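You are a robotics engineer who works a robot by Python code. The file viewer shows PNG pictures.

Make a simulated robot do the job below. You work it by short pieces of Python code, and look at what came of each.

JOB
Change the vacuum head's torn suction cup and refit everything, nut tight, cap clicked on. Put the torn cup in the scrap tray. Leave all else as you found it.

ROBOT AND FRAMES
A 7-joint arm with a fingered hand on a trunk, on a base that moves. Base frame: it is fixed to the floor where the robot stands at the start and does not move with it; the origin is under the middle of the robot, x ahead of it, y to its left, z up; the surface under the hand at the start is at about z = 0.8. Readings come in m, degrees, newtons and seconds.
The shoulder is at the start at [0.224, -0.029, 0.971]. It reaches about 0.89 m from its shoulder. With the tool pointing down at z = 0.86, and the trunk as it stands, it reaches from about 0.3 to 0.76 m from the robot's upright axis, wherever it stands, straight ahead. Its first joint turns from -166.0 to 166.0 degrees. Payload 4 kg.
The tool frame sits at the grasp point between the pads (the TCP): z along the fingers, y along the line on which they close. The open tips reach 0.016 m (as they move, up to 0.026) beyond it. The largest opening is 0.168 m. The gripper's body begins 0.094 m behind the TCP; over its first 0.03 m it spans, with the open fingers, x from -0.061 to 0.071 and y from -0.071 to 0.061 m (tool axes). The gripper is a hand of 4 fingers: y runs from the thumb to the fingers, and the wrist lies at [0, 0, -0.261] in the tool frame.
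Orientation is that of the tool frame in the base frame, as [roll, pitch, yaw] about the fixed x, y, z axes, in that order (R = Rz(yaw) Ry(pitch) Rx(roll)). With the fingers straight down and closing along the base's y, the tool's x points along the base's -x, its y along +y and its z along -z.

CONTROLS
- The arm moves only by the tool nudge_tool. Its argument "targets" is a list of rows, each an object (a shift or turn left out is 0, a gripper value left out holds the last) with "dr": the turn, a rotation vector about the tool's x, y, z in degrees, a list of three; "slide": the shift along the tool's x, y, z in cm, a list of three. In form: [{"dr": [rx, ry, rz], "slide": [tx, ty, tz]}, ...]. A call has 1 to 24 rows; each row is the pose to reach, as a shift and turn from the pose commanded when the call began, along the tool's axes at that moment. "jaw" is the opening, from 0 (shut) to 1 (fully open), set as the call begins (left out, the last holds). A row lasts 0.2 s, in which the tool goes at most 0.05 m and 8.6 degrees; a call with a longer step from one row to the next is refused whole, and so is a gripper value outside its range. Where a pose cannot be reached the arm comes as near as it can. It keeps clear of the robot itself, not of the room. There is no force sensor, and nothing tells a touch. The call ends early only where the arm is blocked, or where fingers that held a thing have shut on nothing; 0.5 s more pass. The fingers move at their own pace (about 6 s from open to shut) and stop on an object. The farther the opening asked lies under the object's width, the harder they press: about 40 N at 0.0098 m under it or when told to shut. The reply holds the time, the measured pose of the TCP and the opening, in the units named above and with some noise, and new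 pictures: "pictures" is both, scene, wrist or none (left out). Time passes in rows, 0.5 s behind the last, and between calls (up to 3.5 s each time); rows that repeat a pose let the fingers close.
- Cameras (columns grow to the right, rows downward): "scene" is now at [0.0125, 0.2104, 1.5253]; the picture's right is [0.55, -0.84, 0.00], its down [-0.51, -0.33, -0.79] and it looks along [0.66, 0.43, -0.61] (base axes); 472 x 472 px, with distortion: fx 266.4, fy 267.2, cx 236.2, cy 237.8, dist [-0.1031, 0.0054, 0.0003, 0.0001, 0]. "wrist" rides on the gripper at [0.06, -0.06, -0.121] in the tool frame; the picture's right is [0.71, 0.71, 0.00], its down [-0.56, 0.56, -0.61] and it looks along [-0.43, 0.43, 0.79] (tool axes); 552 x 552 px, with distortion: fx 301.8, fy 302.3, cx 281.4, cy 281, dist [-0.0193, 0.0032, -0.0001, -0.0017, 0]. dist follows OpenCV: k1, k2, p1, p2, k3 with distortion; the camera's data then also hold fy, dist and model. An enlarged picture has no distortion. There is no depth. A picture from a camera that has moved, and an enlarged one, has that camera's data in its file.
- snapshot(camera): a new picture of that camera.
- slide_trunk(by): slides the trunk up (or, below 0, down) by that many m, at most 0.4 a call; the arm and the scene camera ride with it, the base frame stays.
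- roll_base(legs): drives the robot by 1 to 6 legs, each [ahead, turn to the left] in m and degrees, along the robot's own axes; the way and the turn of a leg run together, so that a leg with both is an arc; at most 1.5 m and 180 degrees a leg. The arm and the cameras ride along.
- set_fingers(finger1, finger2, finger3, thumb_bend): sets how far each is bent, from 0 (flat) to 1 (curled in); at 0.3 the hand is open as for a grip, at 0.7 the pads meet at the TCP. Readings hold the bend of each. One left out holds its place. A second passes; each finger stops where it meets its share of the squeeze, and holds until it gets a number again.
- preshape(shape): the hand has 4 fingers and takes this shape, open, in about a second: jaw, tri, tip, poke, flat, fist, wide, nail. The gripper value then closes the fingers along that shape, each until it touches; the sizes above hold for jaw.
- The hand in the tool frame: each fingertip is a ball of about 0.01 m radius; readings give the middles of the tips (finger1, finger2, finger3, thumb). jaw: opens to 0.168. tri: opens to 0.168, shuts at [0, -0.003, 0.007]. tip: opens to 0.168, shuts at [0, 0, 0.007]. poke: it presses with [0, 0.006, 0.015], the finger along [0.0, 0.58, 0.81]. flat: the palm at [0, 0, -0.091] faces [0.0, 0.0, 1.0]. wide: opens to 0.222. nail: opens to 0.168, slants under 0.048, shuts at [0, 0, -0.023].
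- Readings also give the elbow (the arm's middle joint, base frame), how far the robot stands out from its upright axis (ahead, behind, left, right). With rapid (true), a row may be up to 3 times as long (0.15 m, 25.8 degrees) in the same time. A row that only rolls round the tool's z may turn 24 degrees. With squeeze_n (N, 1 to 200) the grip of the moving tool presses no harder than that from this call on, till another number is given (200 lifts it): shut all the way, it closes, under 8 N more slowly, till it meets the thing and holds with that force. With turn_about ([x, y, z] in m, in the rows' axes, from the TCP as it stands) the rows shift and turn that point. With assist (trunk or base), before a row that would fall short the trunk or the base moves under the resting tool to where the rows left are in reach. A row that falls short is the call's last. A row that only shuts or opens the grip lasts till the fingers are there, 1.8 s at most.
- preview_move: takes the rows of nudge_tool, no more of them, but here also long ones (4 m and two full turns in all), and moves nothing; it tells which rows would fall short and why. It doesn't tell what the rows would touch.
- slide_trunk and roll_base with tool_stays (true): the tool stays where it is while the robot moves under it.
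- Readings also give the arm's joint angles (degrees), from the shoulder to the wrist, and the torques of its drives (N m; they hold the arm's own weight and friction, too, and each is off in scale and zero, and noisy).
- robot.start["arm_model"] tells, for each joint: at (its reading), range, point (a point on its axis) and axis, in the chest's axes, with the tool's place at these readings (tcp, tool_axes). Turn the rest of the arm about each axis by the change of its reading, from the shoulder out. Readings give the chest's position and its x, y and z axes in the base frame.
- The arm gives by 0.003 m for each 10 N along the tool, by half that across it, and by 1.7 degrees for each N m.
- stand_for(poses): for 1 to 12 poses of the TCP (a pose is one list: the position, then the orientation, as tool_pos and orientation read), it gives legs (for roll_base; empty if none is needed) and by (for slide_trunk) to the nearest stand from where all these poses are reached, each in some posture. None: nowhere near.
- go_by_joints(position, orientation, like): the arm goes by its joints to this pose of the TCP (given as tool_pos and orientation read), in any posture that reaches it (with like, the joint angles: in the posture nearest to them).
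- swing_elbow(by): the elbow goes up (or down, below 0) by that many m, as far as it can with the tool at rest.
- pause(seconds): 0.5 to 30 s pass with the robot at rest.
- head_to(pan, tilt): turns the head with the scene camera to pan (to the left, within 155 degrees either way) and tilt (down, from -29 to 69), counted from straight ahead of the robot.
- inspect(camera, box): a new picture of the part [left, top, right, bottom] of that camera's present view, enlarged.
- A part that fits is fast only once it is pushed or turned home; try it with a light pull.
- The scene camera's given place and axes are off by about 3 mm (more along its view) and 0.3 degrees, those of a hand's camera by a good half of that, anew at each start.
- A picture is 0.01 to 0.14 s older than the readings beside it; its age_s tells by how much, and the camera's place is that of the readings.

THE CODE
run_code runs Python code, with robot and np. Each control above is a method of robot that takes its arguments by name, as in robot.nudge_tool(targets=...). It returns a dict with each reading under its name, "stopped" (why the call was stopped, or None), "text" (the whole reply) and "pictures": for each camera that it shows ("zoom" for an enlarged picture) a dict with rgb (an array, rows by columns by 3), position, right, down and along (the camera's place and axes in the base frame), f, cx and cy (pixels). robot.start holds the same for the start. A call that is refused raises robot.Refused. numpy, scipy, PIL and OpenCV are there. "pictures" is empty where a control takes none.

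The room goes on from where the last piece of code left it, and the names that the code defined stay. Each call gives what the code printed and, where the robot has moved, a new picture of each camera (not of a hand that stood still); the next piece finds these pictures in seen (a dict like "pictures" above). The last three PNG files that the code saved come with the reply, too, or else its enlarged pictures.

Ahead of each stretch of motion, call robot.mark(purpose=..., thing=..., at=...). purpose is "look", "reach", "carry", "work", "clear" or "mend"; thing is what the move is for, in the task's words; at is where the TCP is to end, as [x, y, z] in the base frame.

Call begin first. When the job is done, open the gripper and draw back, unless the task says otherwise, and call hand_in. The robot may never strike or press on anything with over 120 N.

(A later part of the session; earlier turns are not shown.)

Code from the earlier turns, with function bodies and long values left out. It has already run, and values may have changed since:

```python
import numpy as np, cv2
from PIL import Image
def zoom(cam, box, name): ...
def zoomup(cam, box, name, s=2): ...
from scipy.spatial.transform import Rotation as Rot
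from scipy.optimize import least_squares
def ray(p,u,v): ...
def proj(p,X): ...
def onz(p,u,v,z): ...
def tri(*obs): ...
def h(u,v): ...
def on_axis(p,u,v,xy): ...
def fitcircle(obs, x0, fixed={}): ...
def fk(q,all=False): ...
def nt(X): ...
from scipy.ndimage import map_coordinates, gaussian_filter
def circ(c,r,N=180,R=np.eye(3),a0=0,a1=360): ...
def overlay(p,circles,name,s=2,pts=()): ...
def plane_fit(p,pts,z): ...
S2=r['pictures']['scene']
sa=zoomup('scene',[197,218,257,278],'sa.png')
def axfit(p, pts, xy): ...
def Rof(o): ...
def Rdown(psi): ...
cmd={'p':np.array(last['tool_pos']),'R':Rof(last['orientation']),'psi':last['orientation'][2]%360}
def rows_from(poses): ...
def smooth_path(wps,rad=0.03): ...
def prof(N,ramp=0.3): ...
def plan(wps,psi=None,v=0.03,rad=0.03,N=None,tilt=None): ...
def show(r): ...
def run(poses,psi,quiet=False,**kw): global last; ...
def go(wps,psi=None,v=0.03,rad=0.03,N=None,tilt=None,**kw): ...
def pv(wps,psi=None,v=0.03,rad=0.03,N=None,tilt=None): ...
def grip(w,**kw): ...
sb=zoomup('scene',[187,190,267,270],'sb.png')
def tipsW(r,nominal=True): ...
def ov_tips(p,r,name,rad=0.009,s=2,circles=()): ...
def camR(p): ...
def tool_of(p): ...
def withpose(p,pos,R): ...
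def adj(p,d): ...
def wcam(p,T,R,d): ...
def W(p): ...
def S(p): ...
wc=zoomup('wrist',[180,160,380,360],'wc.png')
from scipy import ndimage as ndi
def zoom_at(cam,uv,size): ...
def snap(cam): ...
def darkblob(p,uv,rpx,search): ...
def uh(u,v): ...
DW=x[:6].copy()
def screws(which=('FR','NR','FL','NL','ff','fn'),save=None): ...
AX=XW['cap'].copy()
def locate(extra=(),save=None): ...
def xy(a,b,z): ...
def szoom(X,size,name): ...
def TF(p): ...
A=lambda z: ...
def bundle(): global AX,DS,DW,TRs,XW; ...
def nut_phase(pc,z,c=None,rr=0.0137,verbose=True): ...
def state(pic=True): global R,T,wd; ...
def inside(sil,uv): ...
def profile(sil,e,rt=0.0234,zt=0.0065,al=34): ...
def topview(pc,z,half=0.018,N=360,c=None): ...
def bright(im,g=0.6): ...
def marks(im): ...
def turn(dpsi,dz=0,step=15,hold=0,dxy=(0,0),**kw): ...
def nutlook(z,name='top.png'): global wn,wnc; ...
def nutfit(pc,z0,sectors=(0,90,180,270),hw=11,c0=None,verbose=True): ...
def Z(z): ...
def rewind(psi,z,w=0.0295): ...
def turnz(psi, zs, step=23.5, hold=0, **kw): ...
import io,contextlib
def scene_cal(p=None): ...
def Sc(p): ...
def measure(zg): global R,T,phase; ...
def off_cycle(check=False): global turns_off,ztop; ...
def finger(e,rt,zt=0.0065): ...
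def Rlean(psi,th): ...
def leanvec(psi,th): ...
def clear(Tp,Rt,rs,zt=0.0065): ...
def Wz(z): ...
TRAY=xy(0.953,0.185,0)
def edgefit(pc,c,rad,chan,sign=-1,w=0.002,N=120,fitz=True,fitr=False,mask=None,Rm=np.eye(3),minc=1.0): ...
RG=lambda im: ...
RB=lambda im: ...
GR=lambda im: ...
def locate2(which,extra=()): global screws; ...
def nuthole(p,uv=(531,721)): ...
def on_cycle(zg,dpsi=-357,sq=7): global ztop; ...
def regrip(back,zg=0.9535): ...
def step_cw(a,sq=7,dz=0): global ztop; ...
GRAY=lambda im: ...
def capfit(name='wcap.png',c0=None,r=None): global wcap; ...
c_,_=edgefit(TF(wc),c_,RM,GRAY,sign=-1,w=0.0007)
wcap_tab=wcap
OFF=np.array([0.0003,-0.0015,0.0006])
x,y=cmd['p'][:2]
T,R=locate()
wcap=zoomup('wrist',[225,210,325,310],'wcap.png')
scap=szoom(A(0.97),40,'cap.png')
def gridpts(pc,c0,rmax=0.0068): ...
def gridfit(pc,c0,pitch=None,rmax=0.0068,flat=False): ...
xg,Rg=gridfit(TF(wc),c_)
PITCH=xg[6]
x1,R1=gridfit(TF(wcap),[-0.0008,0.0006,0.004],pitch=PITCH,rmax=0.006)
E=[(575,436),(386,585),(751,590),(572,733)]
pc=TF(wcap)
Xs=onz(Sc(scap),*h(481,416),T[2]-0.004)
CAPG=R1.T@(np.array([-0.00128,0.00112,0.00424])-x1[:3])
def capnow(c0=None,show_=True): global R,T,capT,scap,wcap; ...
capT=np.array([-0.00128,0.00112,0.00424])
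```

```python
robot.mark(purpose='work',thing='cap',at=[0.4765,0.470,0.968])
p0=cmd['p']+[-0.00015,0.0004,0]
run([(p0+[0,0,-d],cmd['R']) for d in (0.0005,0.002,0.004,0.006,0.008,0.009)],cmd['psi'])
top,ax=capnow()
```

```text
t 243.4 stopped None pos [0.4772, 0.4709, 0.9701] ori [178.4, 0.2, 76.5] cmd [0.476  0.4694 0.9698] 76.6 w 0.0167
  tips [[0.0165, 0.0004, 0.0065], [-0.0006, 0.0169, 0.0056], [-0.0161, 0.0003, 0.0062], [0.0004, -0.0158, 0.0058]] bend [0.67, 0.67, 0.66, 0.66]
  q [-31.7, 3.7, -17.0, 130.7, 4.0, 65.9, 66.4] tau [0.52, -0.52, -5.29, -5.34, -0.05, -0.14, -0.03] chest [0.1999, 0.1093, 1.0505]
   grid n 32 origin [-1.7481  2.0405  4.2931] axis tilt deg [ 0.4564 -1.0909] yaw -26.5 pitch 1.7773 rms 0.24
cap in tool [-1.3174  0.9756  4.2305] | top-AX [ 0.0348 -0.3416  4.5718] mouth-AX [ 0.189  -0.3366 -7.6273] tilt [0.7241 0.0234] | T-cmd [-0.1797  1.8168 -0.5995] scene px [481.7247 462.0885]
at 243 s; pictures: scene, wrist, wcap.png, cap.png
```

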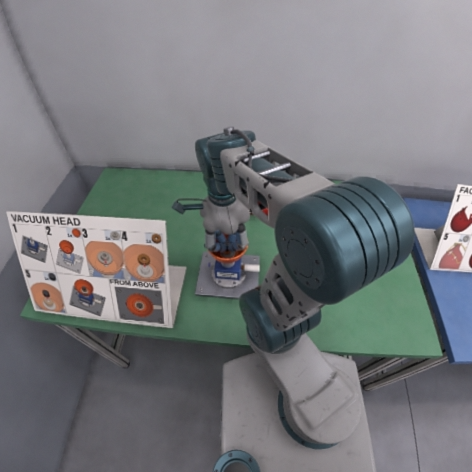

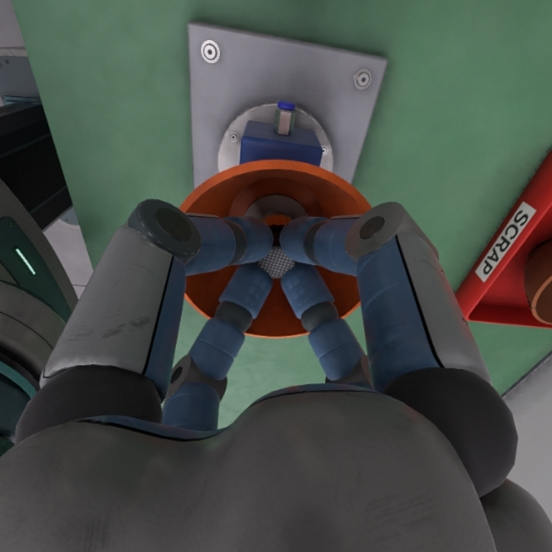

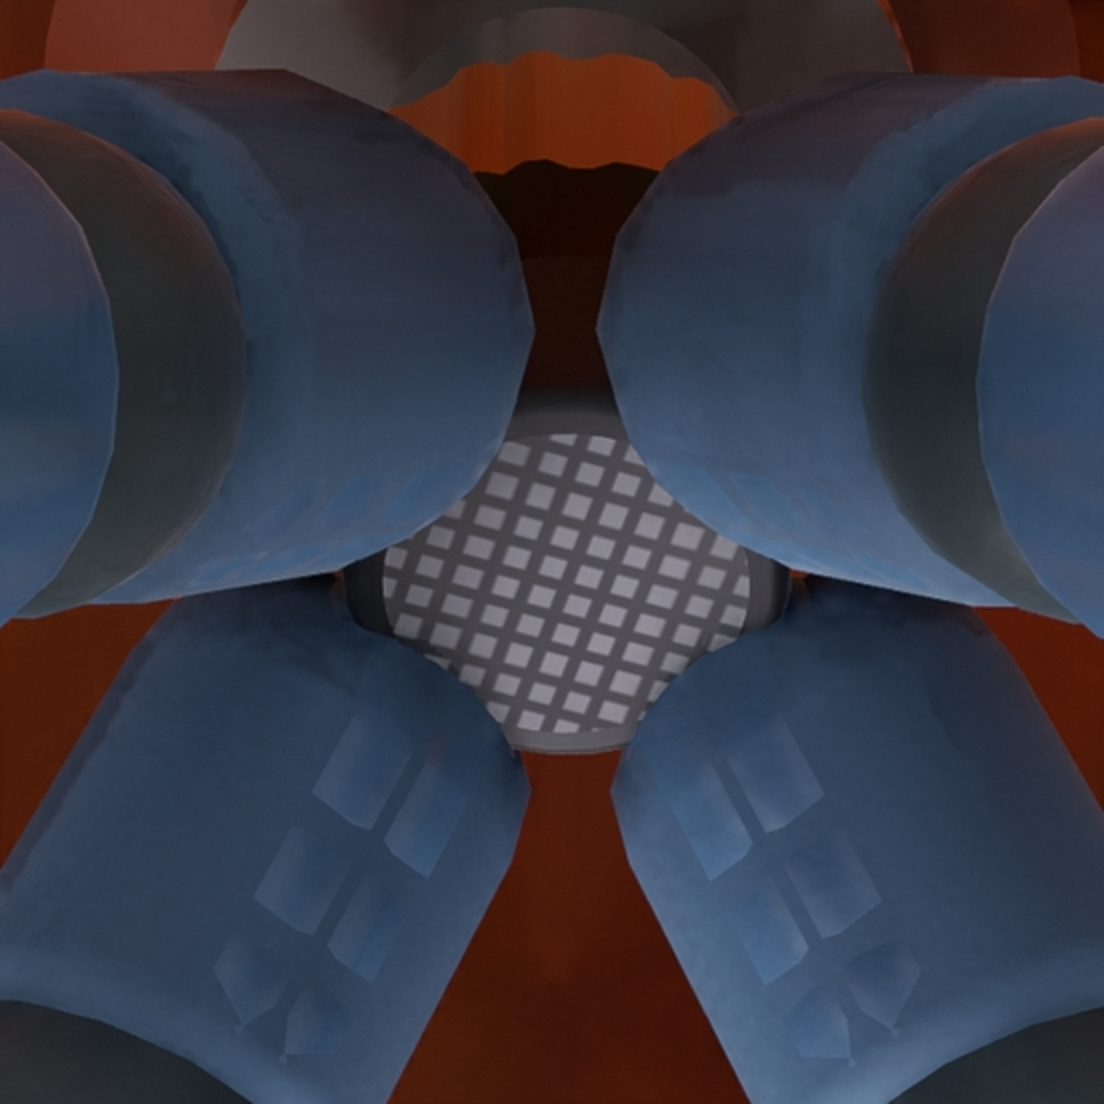

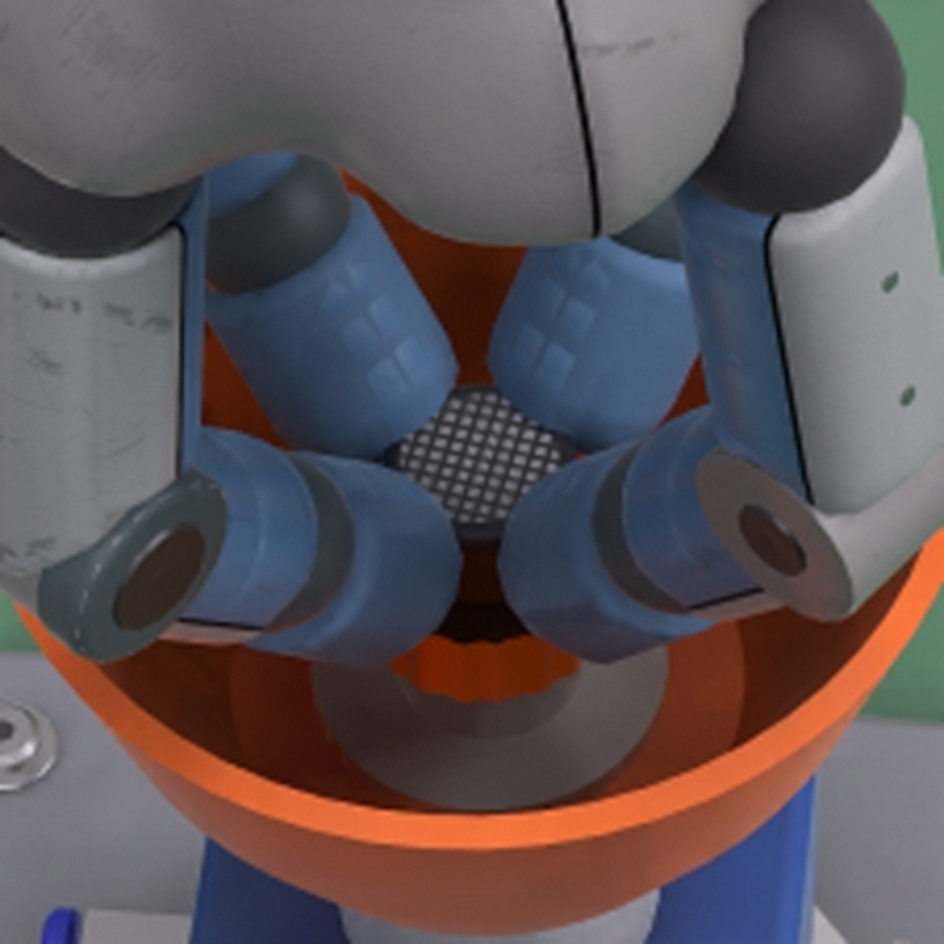

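```python
pseat=cmd['p'].copy()
run([(pseat+[0,0,-d],cmd['R']) for d in (0.002,0.004,0.006,0.007)],cmd['psi'])
top,ax=capnow()
```

```text
t 244.6 stopped None pos [0.4772, 0.4721, 0.9673] ori [178.3, -0.1, 76.5] cmd [0.476  0.4694 0.9628] 76.6 w 0.0163
  tips [[0.0165, 0.0004, 0.0065], [-0.0006, 0.0169, 0.0056], [-0.0161, 0.0003, 0.0062], [0.0004, -0.0158, 0.0058]] bend [0.67, 0.67, 0.66, 0.66]
  q [-31.8, 3.7, -17.0, 131.2, 3.9, 65.0, 66.4] tau [-0.56, -1.81, -1.85, -2.97, -0.64, -0.72, -0.03] chest [0.2011, 0.1063, 1.0513]
   grid n 34 origin [-0.9395 -0.2441  3.2823] axis tilt deg [-0.3481 -1.5011] yaw -26.5 pitch 1.7773 rms 0.29
cap in tool [-1.3062  1.0742  3.2757] | top-AX [ 0.4398 -0.4208  3.1698] mouth-AX [ 0.4924 -0.4955 -9.0298] tilt [ 0.2474 -0.3512] | T-cmd [0.1487 1.7209 4.0481] scene px [479.1287 467.224 ]
at 245 s; pictures: scene, wrist, wcap.png, cap.png
```

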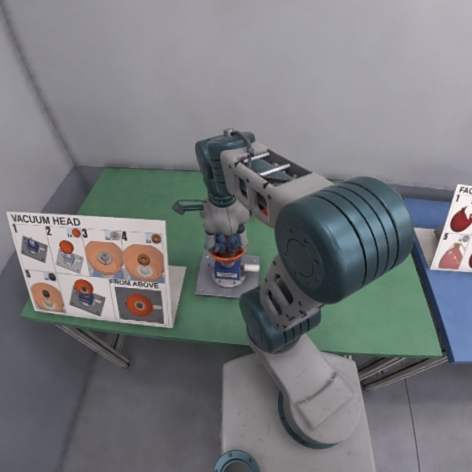

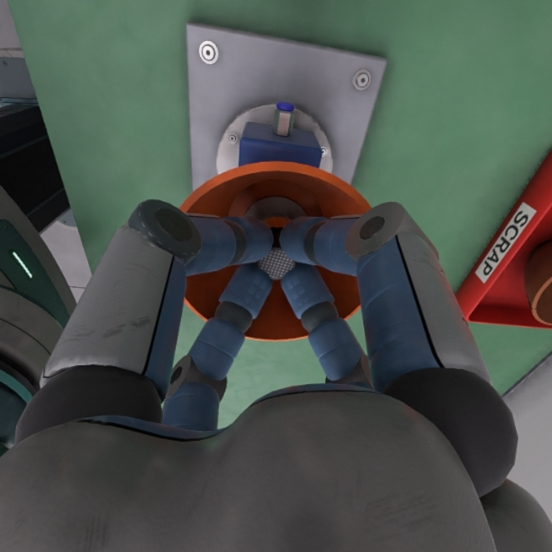

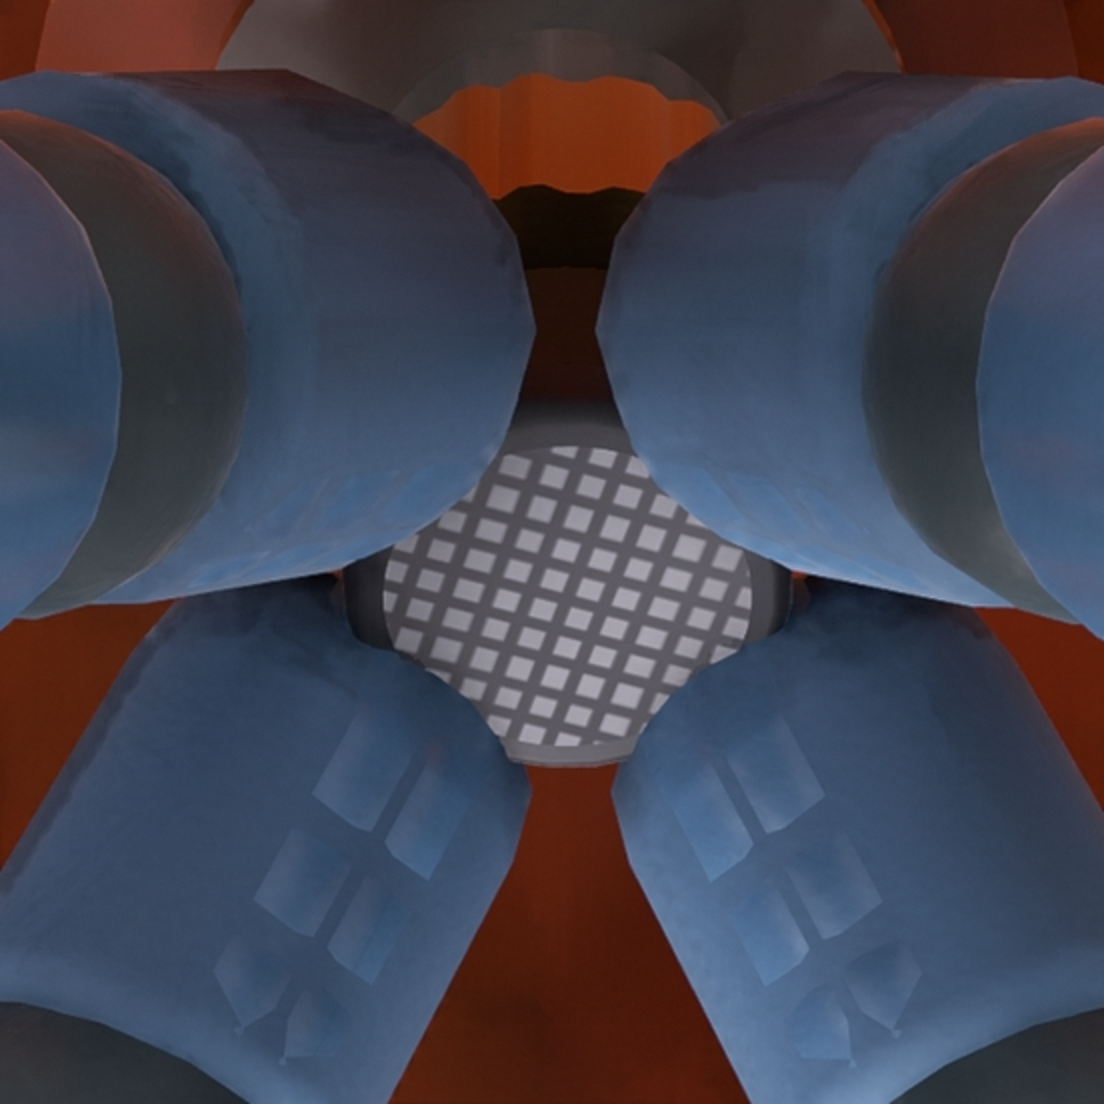

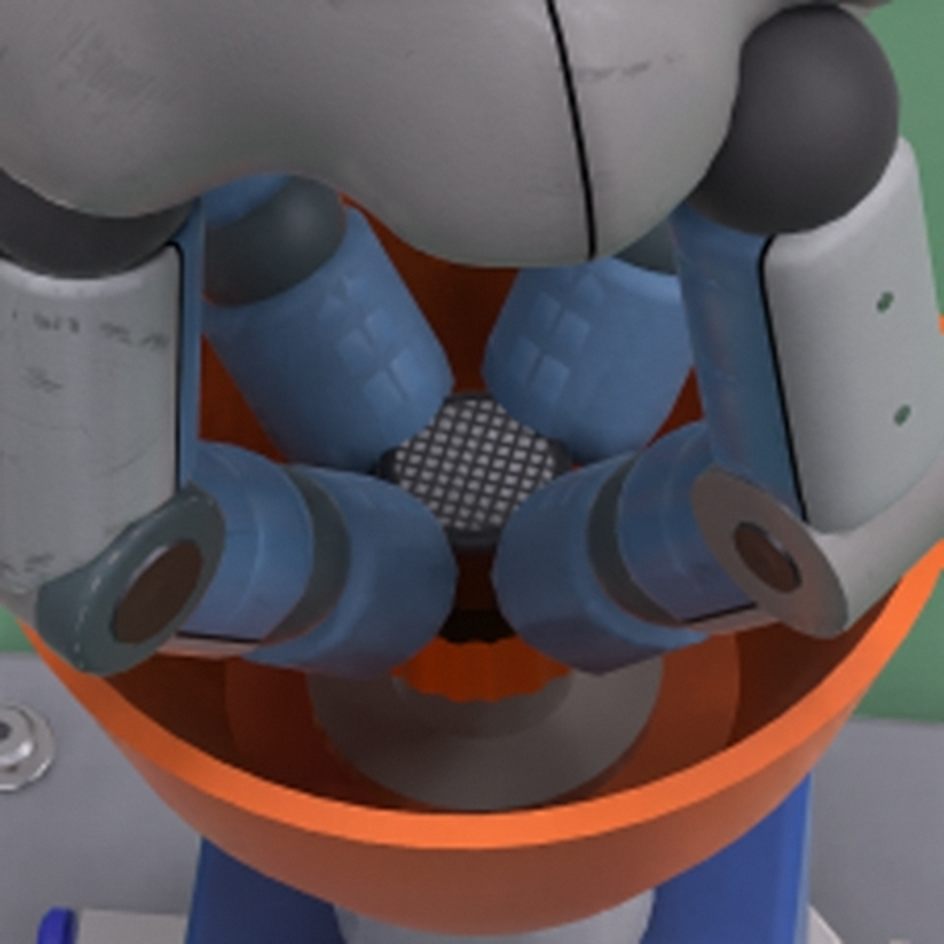

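```python
run([(Z(z),cmd['R']) for z in (0.965,0.968,0.970,0.9708)],cmd['psi'])
top,ax=capnow()
```

```text
t 245.6 stopped None pos [0.4767, 0.4716, 0.9679] ori [178.2, -0.1, 76.8] cmd [0.476  0.4694 0.9708] 76.6 w 0.0164
  tips [[0.0165, 0.0004, 0.0065], [-0.0006, 0.0169, 0.0056], [-0.0161, 0.0003, 0.0062], [0.0004, -0.0158, 0.0058]] bend [0.67, 0.67, 0.67, 0.66]
  q [-31.7, 3.6, -17.2, 131.0, 3.9, 65.6, 66.1] tau [0.24, -0.38, -6.4, -6.65, -0.2, -0.14, -0.06] chest [0.1997, 0.1072, 1.0504]
   grid n 37 origin [-1.6068  1.9009  4.5752] axis tilt deg [-0.1878 -1.6198] yaw -26.2 pitch 1.7773 rms 0.31
cap in tool [-1.1705  0.8387  4.5077] | top-AX [ 0.5061 -0.3196  3.2186] mouth-AX [ 0.5134 -0.3796 -8.9813] tilt [ 0.0342 -0.2817] | T-cmd [ 0.3759  1.6476 -2.6656] scene px [484.5837 466.4706]
at 246 s; pictures: scene, wrist, wcap.png, cap.png
```

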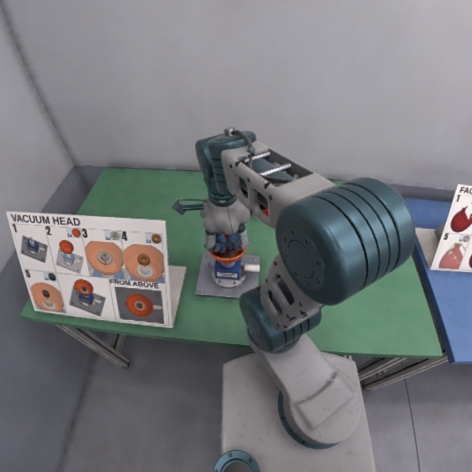

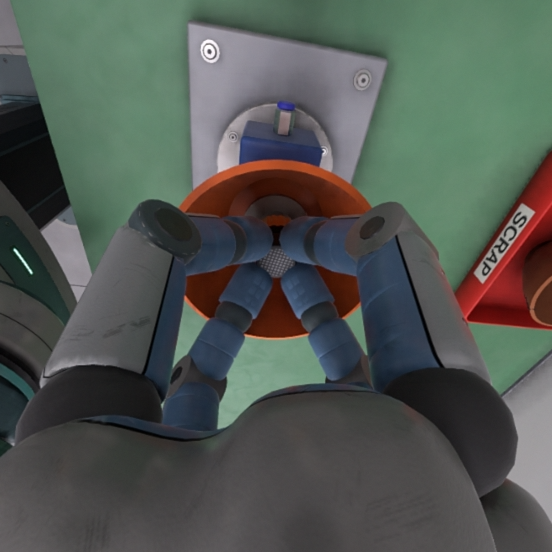

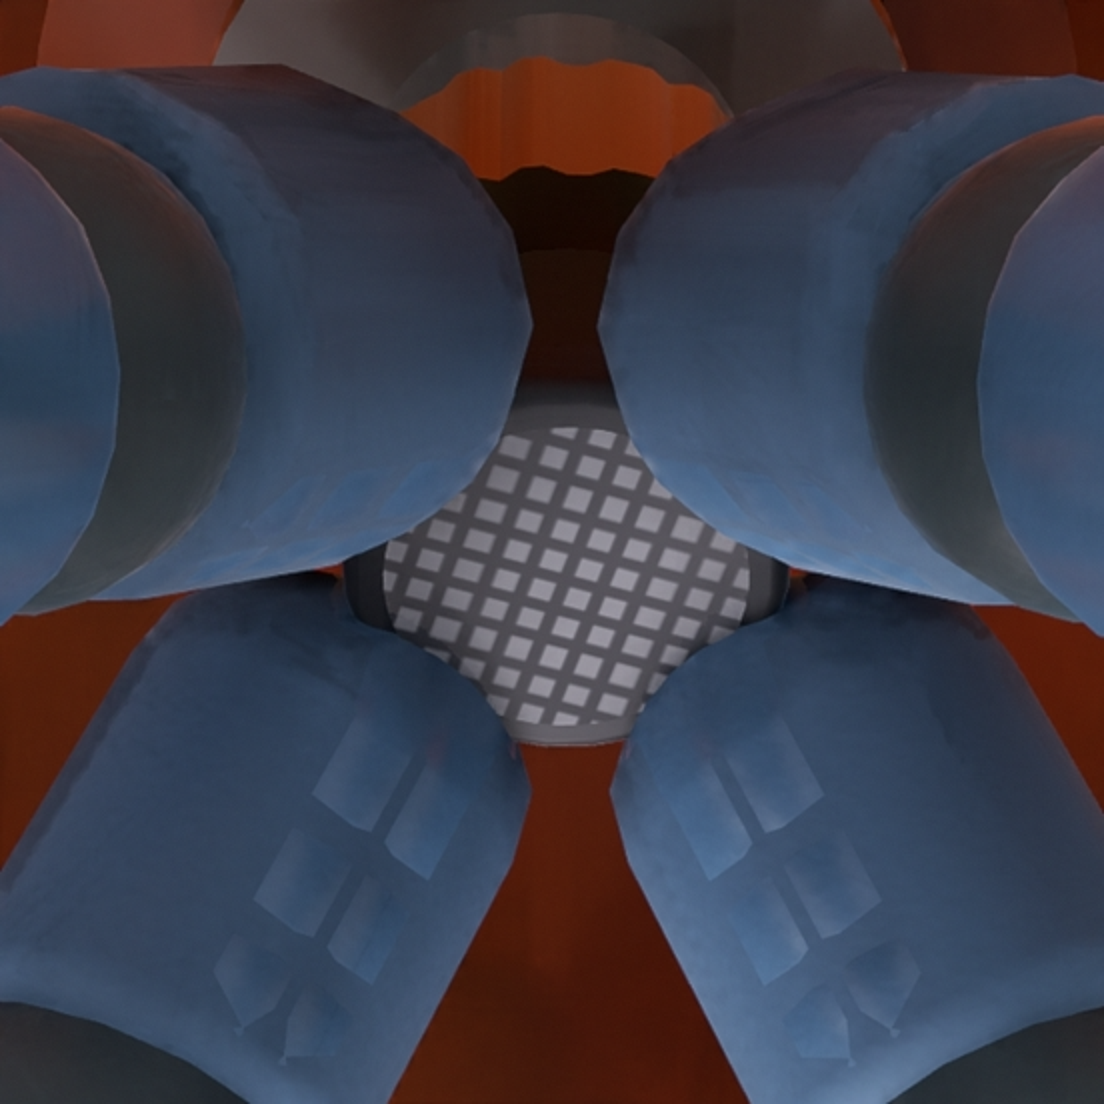

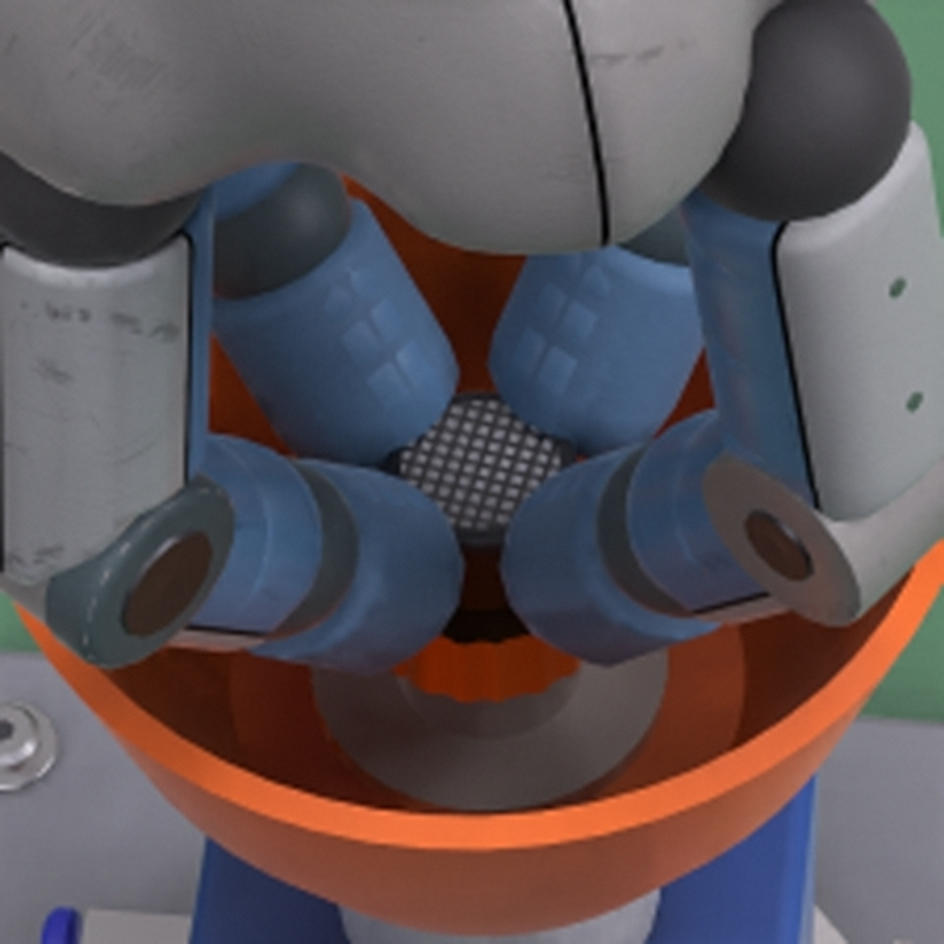

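```python
robot.mark(purpose='clear',thing='cap',at=[float(v) for v in Z(1.11)])
hold=[(Z(z),cmd['R']) for z in (0.9695,0.9692,0.9692,0.970)]
poses,psi=plan([Z(1.11)],v=0.028)
run(hold+poses,psi,jaw=0.036/0.168)
sfin=szoom(A(0.95),48,'head.png')
stray=szoom([TRAY[0],TRAY[1],0.82],80,'tray.png')
uv=proj(W(snap('wrist')),A(0.96))[0];wfin=zoom_at('wrist',uv,140);Image.fromarray(wfin['rgb']).resize((1104,1104),Image.BICUBIC).save('wfin.png')
```

```text
t 248.5 stopped None pos [0.4761, 0.4718, 1.1087] ori [179.9, -0.3, 76.8] cmd [0.476  0.4694 1.11  ] 76.6 w 0.0366
  tips [[0.0284, -0.0007, 0.0074], [-0.0003, 0.0273, 0.0073], [-0.0284, 0.0003, 0.0065], [-0.0001, -0.0286, 0.0062]] bend [0.61, 0.61, 0.61, 0.61]
  q [-38.4, 17.5, -17.3, 102.7, 1.2, 94.2, 61.4] tau [0.43, -0.73, -4.73, -5.71, 0.09, -0.03, -0.05] chest [0.1996, 0.107, 1.0508]
at 249 s; pictures: scene, wrist, head.png, tray.png, wfin.png
```

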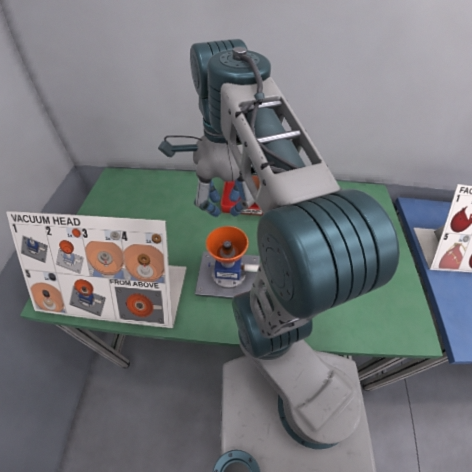

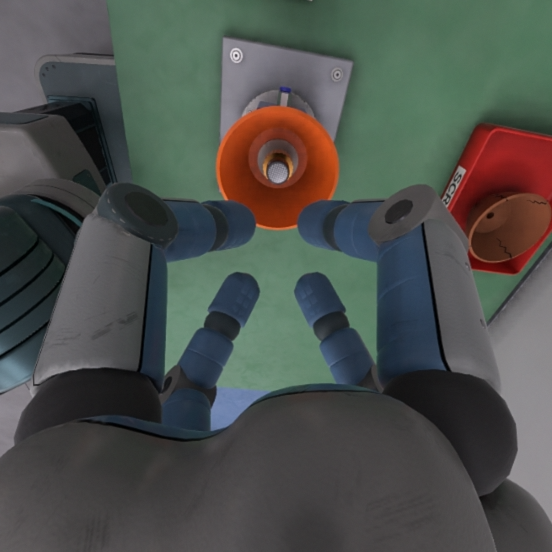

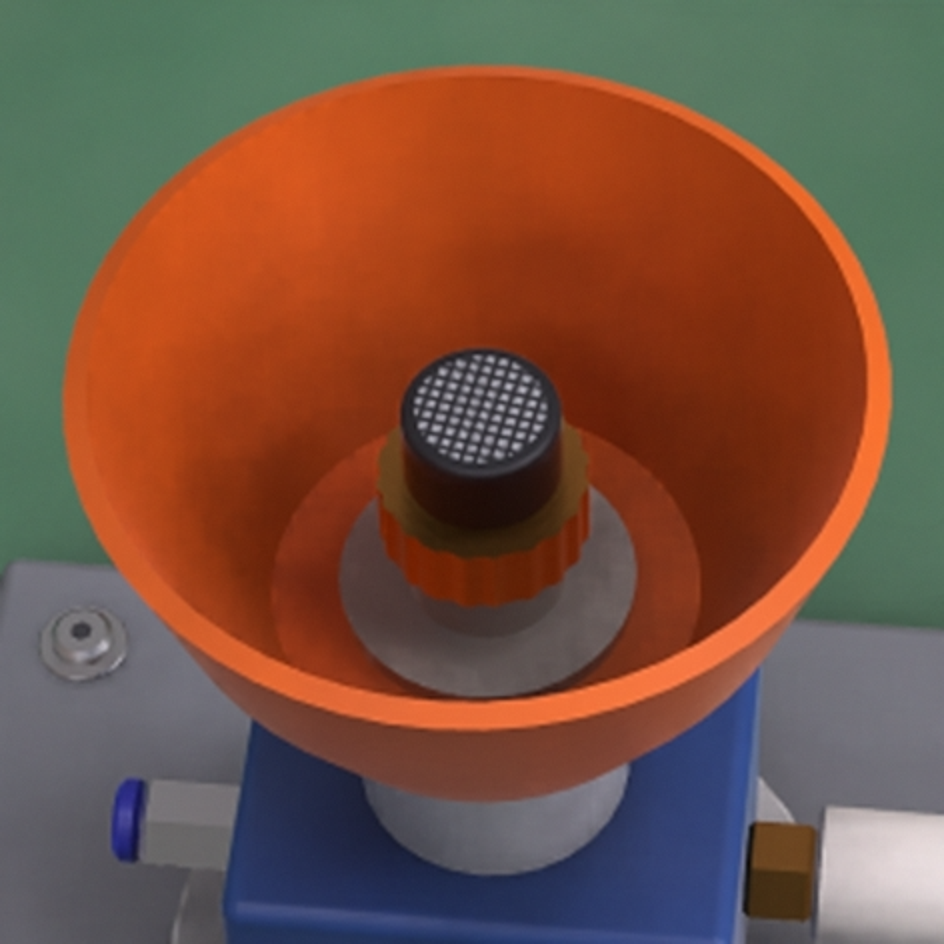

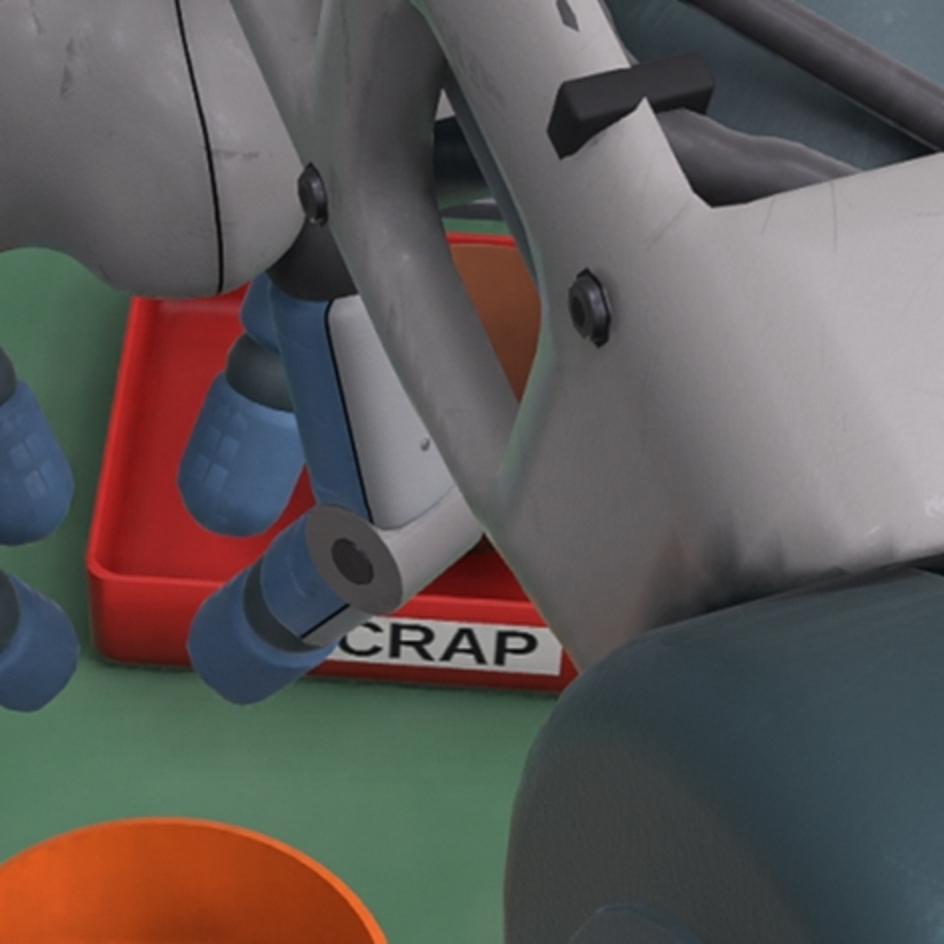

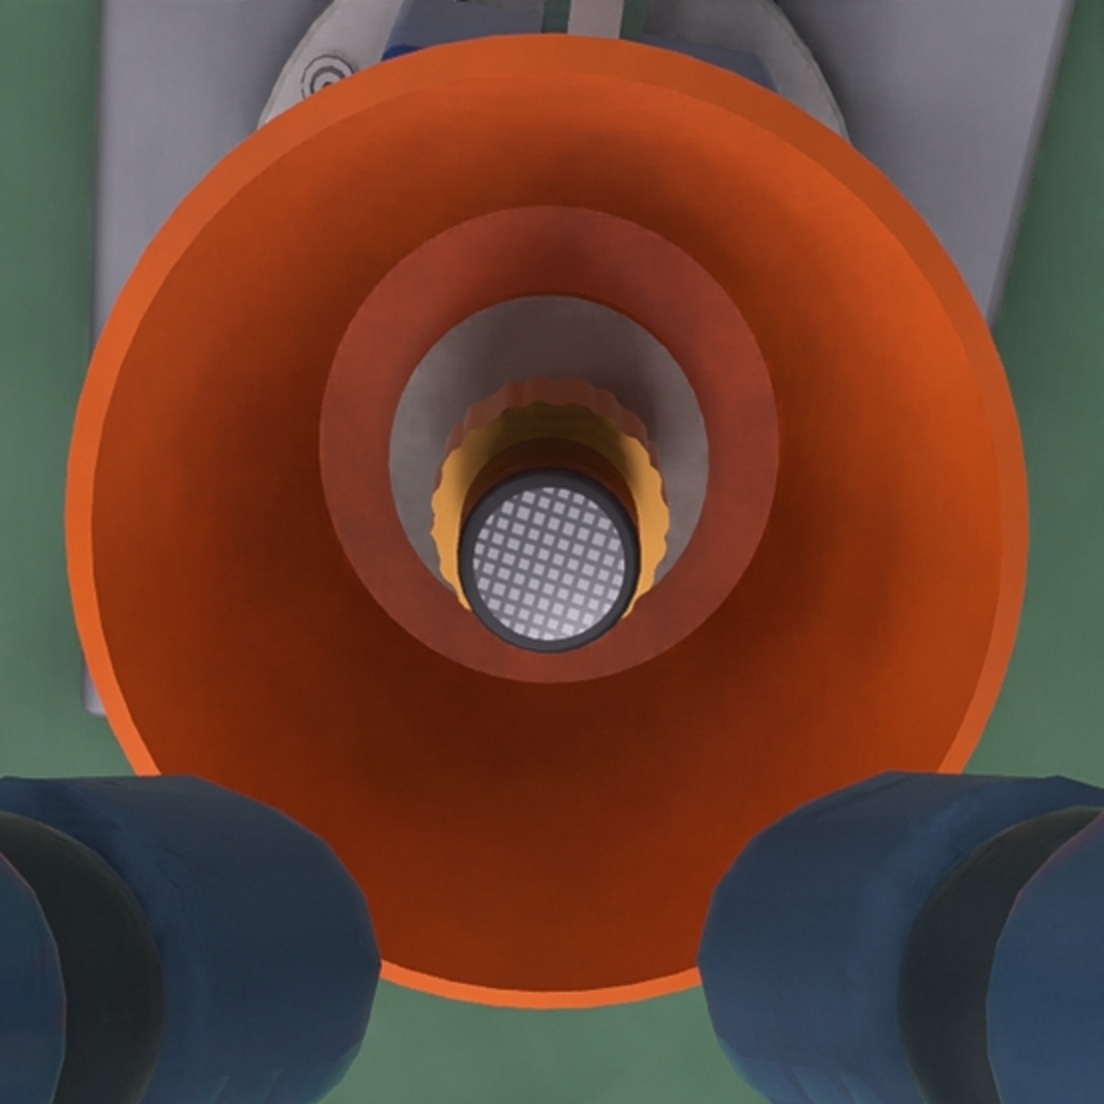

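```python
print('cap top now',on_axis(Sc(sfin),*h(481,409),AX),'nut',nutfit(Sc(sfin),0.9502,sectors=[0,30,-30,70,-70])[0])
def view(pc,N=700,half=0.035):
    q=S(sfin);g=np.linspace(-half,half,N);U,V=np.meshgrid(g,g)
    X=A(0.95)+U.reshape(-1,1)*q['right']+V.reshape(-1,1)*q['down'];uv=proj(S(pc),X).reshape(N,N,2).astype(np.float32)
    im=bright(cv2.remap(pc['rgb'],uv[...,0],uv[...,1],cv2.INTER_CUBIC),0.8).copy()
    for y_ in range(0,N,50): im[y_,::6]=(0,255,255)
    return im
for k_ in ('sa','sb','zh1'): print(k_,globals()[k_]['position'],globals()[k_]['f'])
Image.fromarray(np.hstack([view(sa),view(sfin),view(sb)])).save('cmp.png')
zoomup('wrist',[392,110,552,290],'tray.png')
Image.fromarray(np.hstack([S2['rgb'],snap('scene')['rgb']])).resize((1888,944),Image.BICUBIC).save('room.png')
```

```text
nut top z 0.94913 side 0.07 mm phase 0.0 r 0.01446 n 99 med 0.285
cap top now [0.4767 0.4697 0.9642] nut 0.9491342136653369
sa [0.136  0.2584 1.5049] 2084.5
sb [0.136  0.2584 1.5049] 1562.6
zh1 [-0.006   0.1487  1.4856] 1066.7
at 249 s; pictures: tray.png, room.png
```

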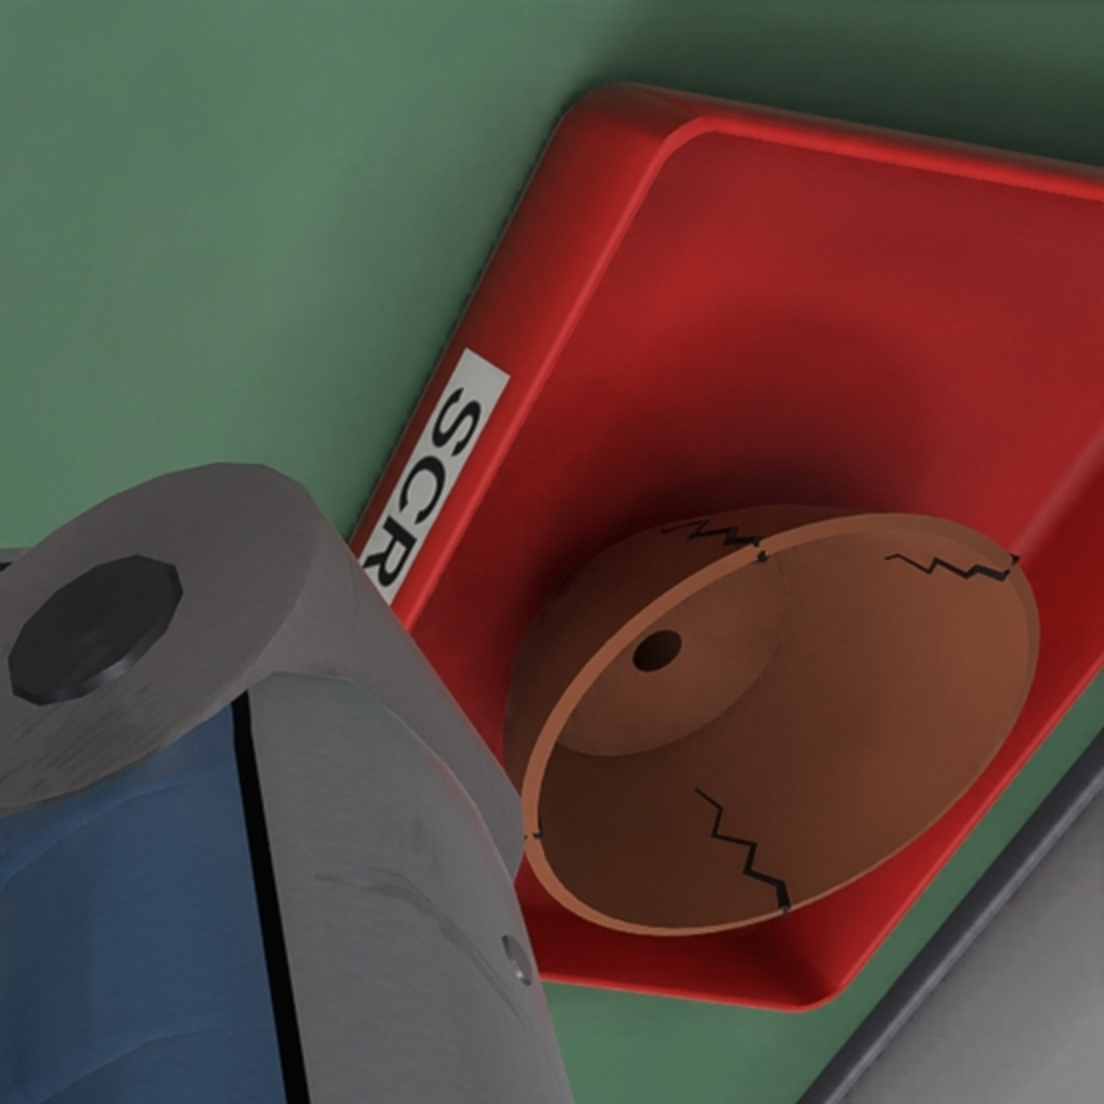

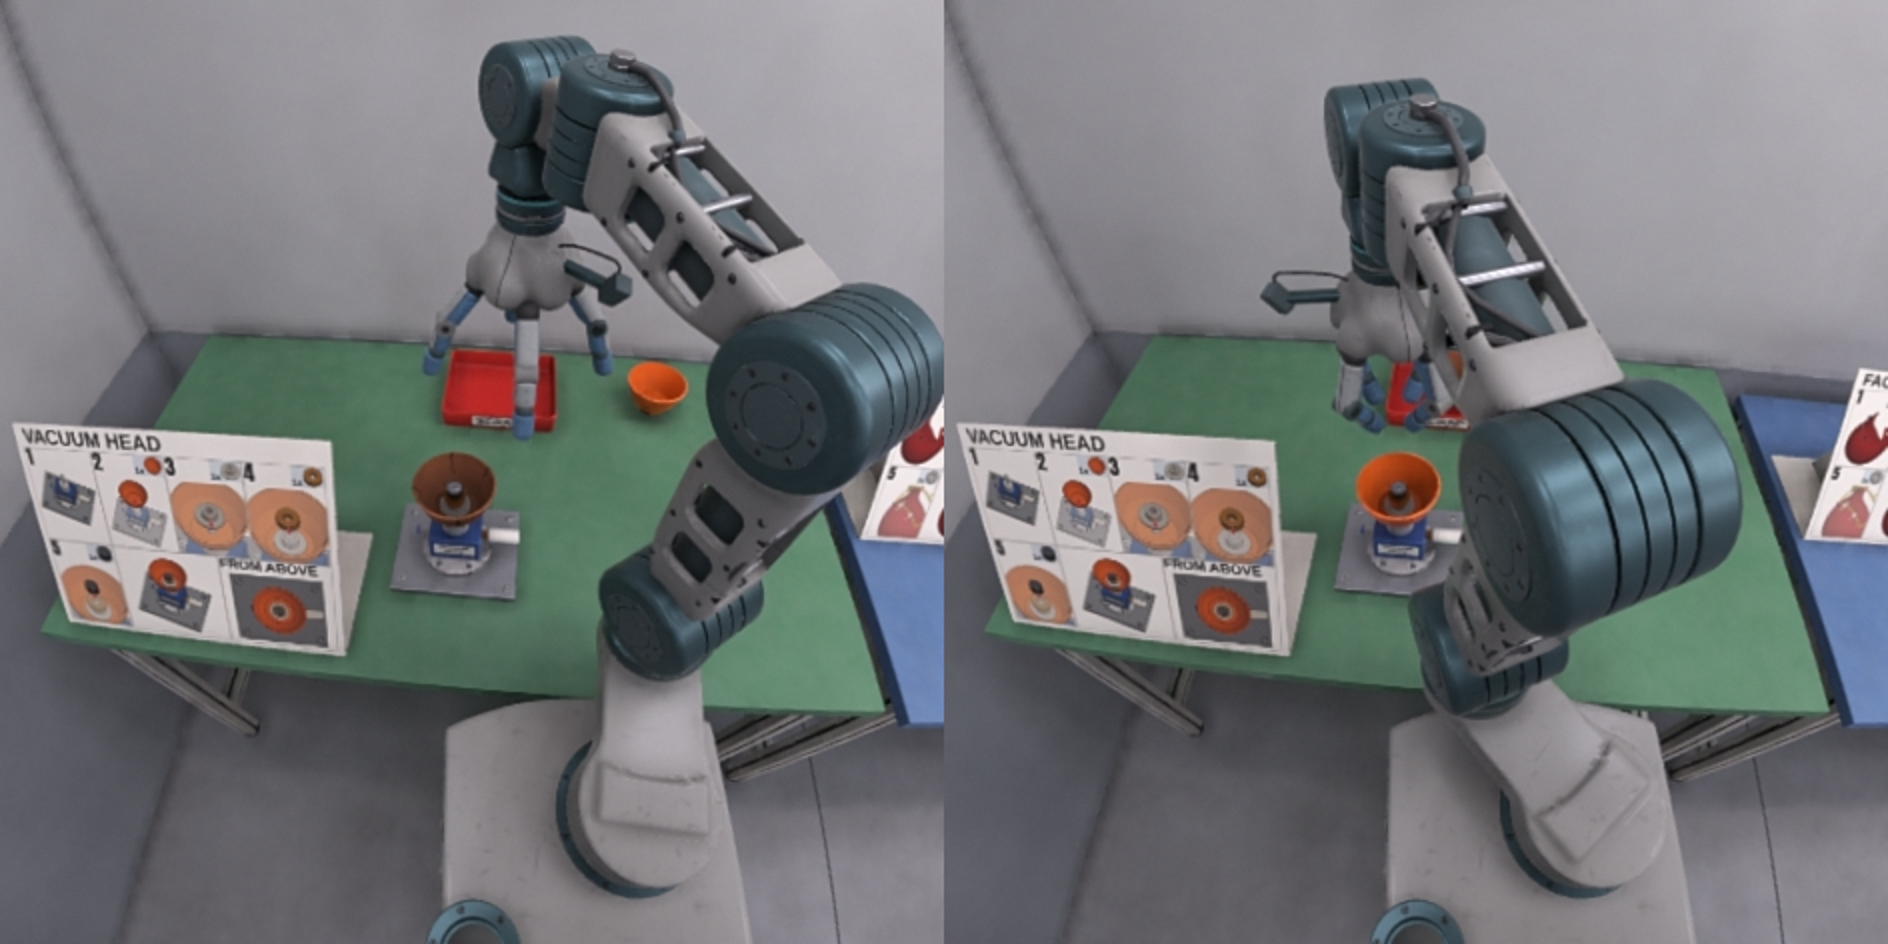

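```python
Image.fromarray(np.hstack([view(sa),view(sfin)])).save('before_after.png')
```

```text
at 249 s; pictures: before_after.png
```

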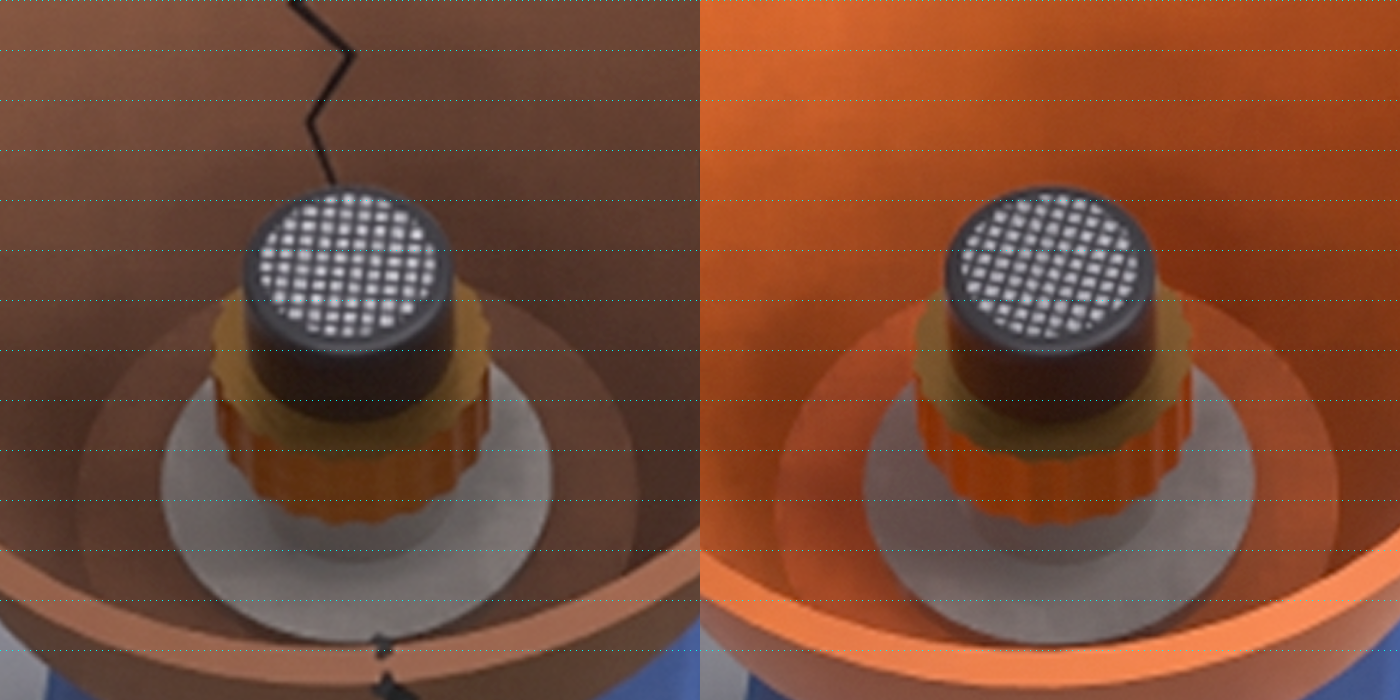

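Request:
hand_in()

```text
Handed in.
```

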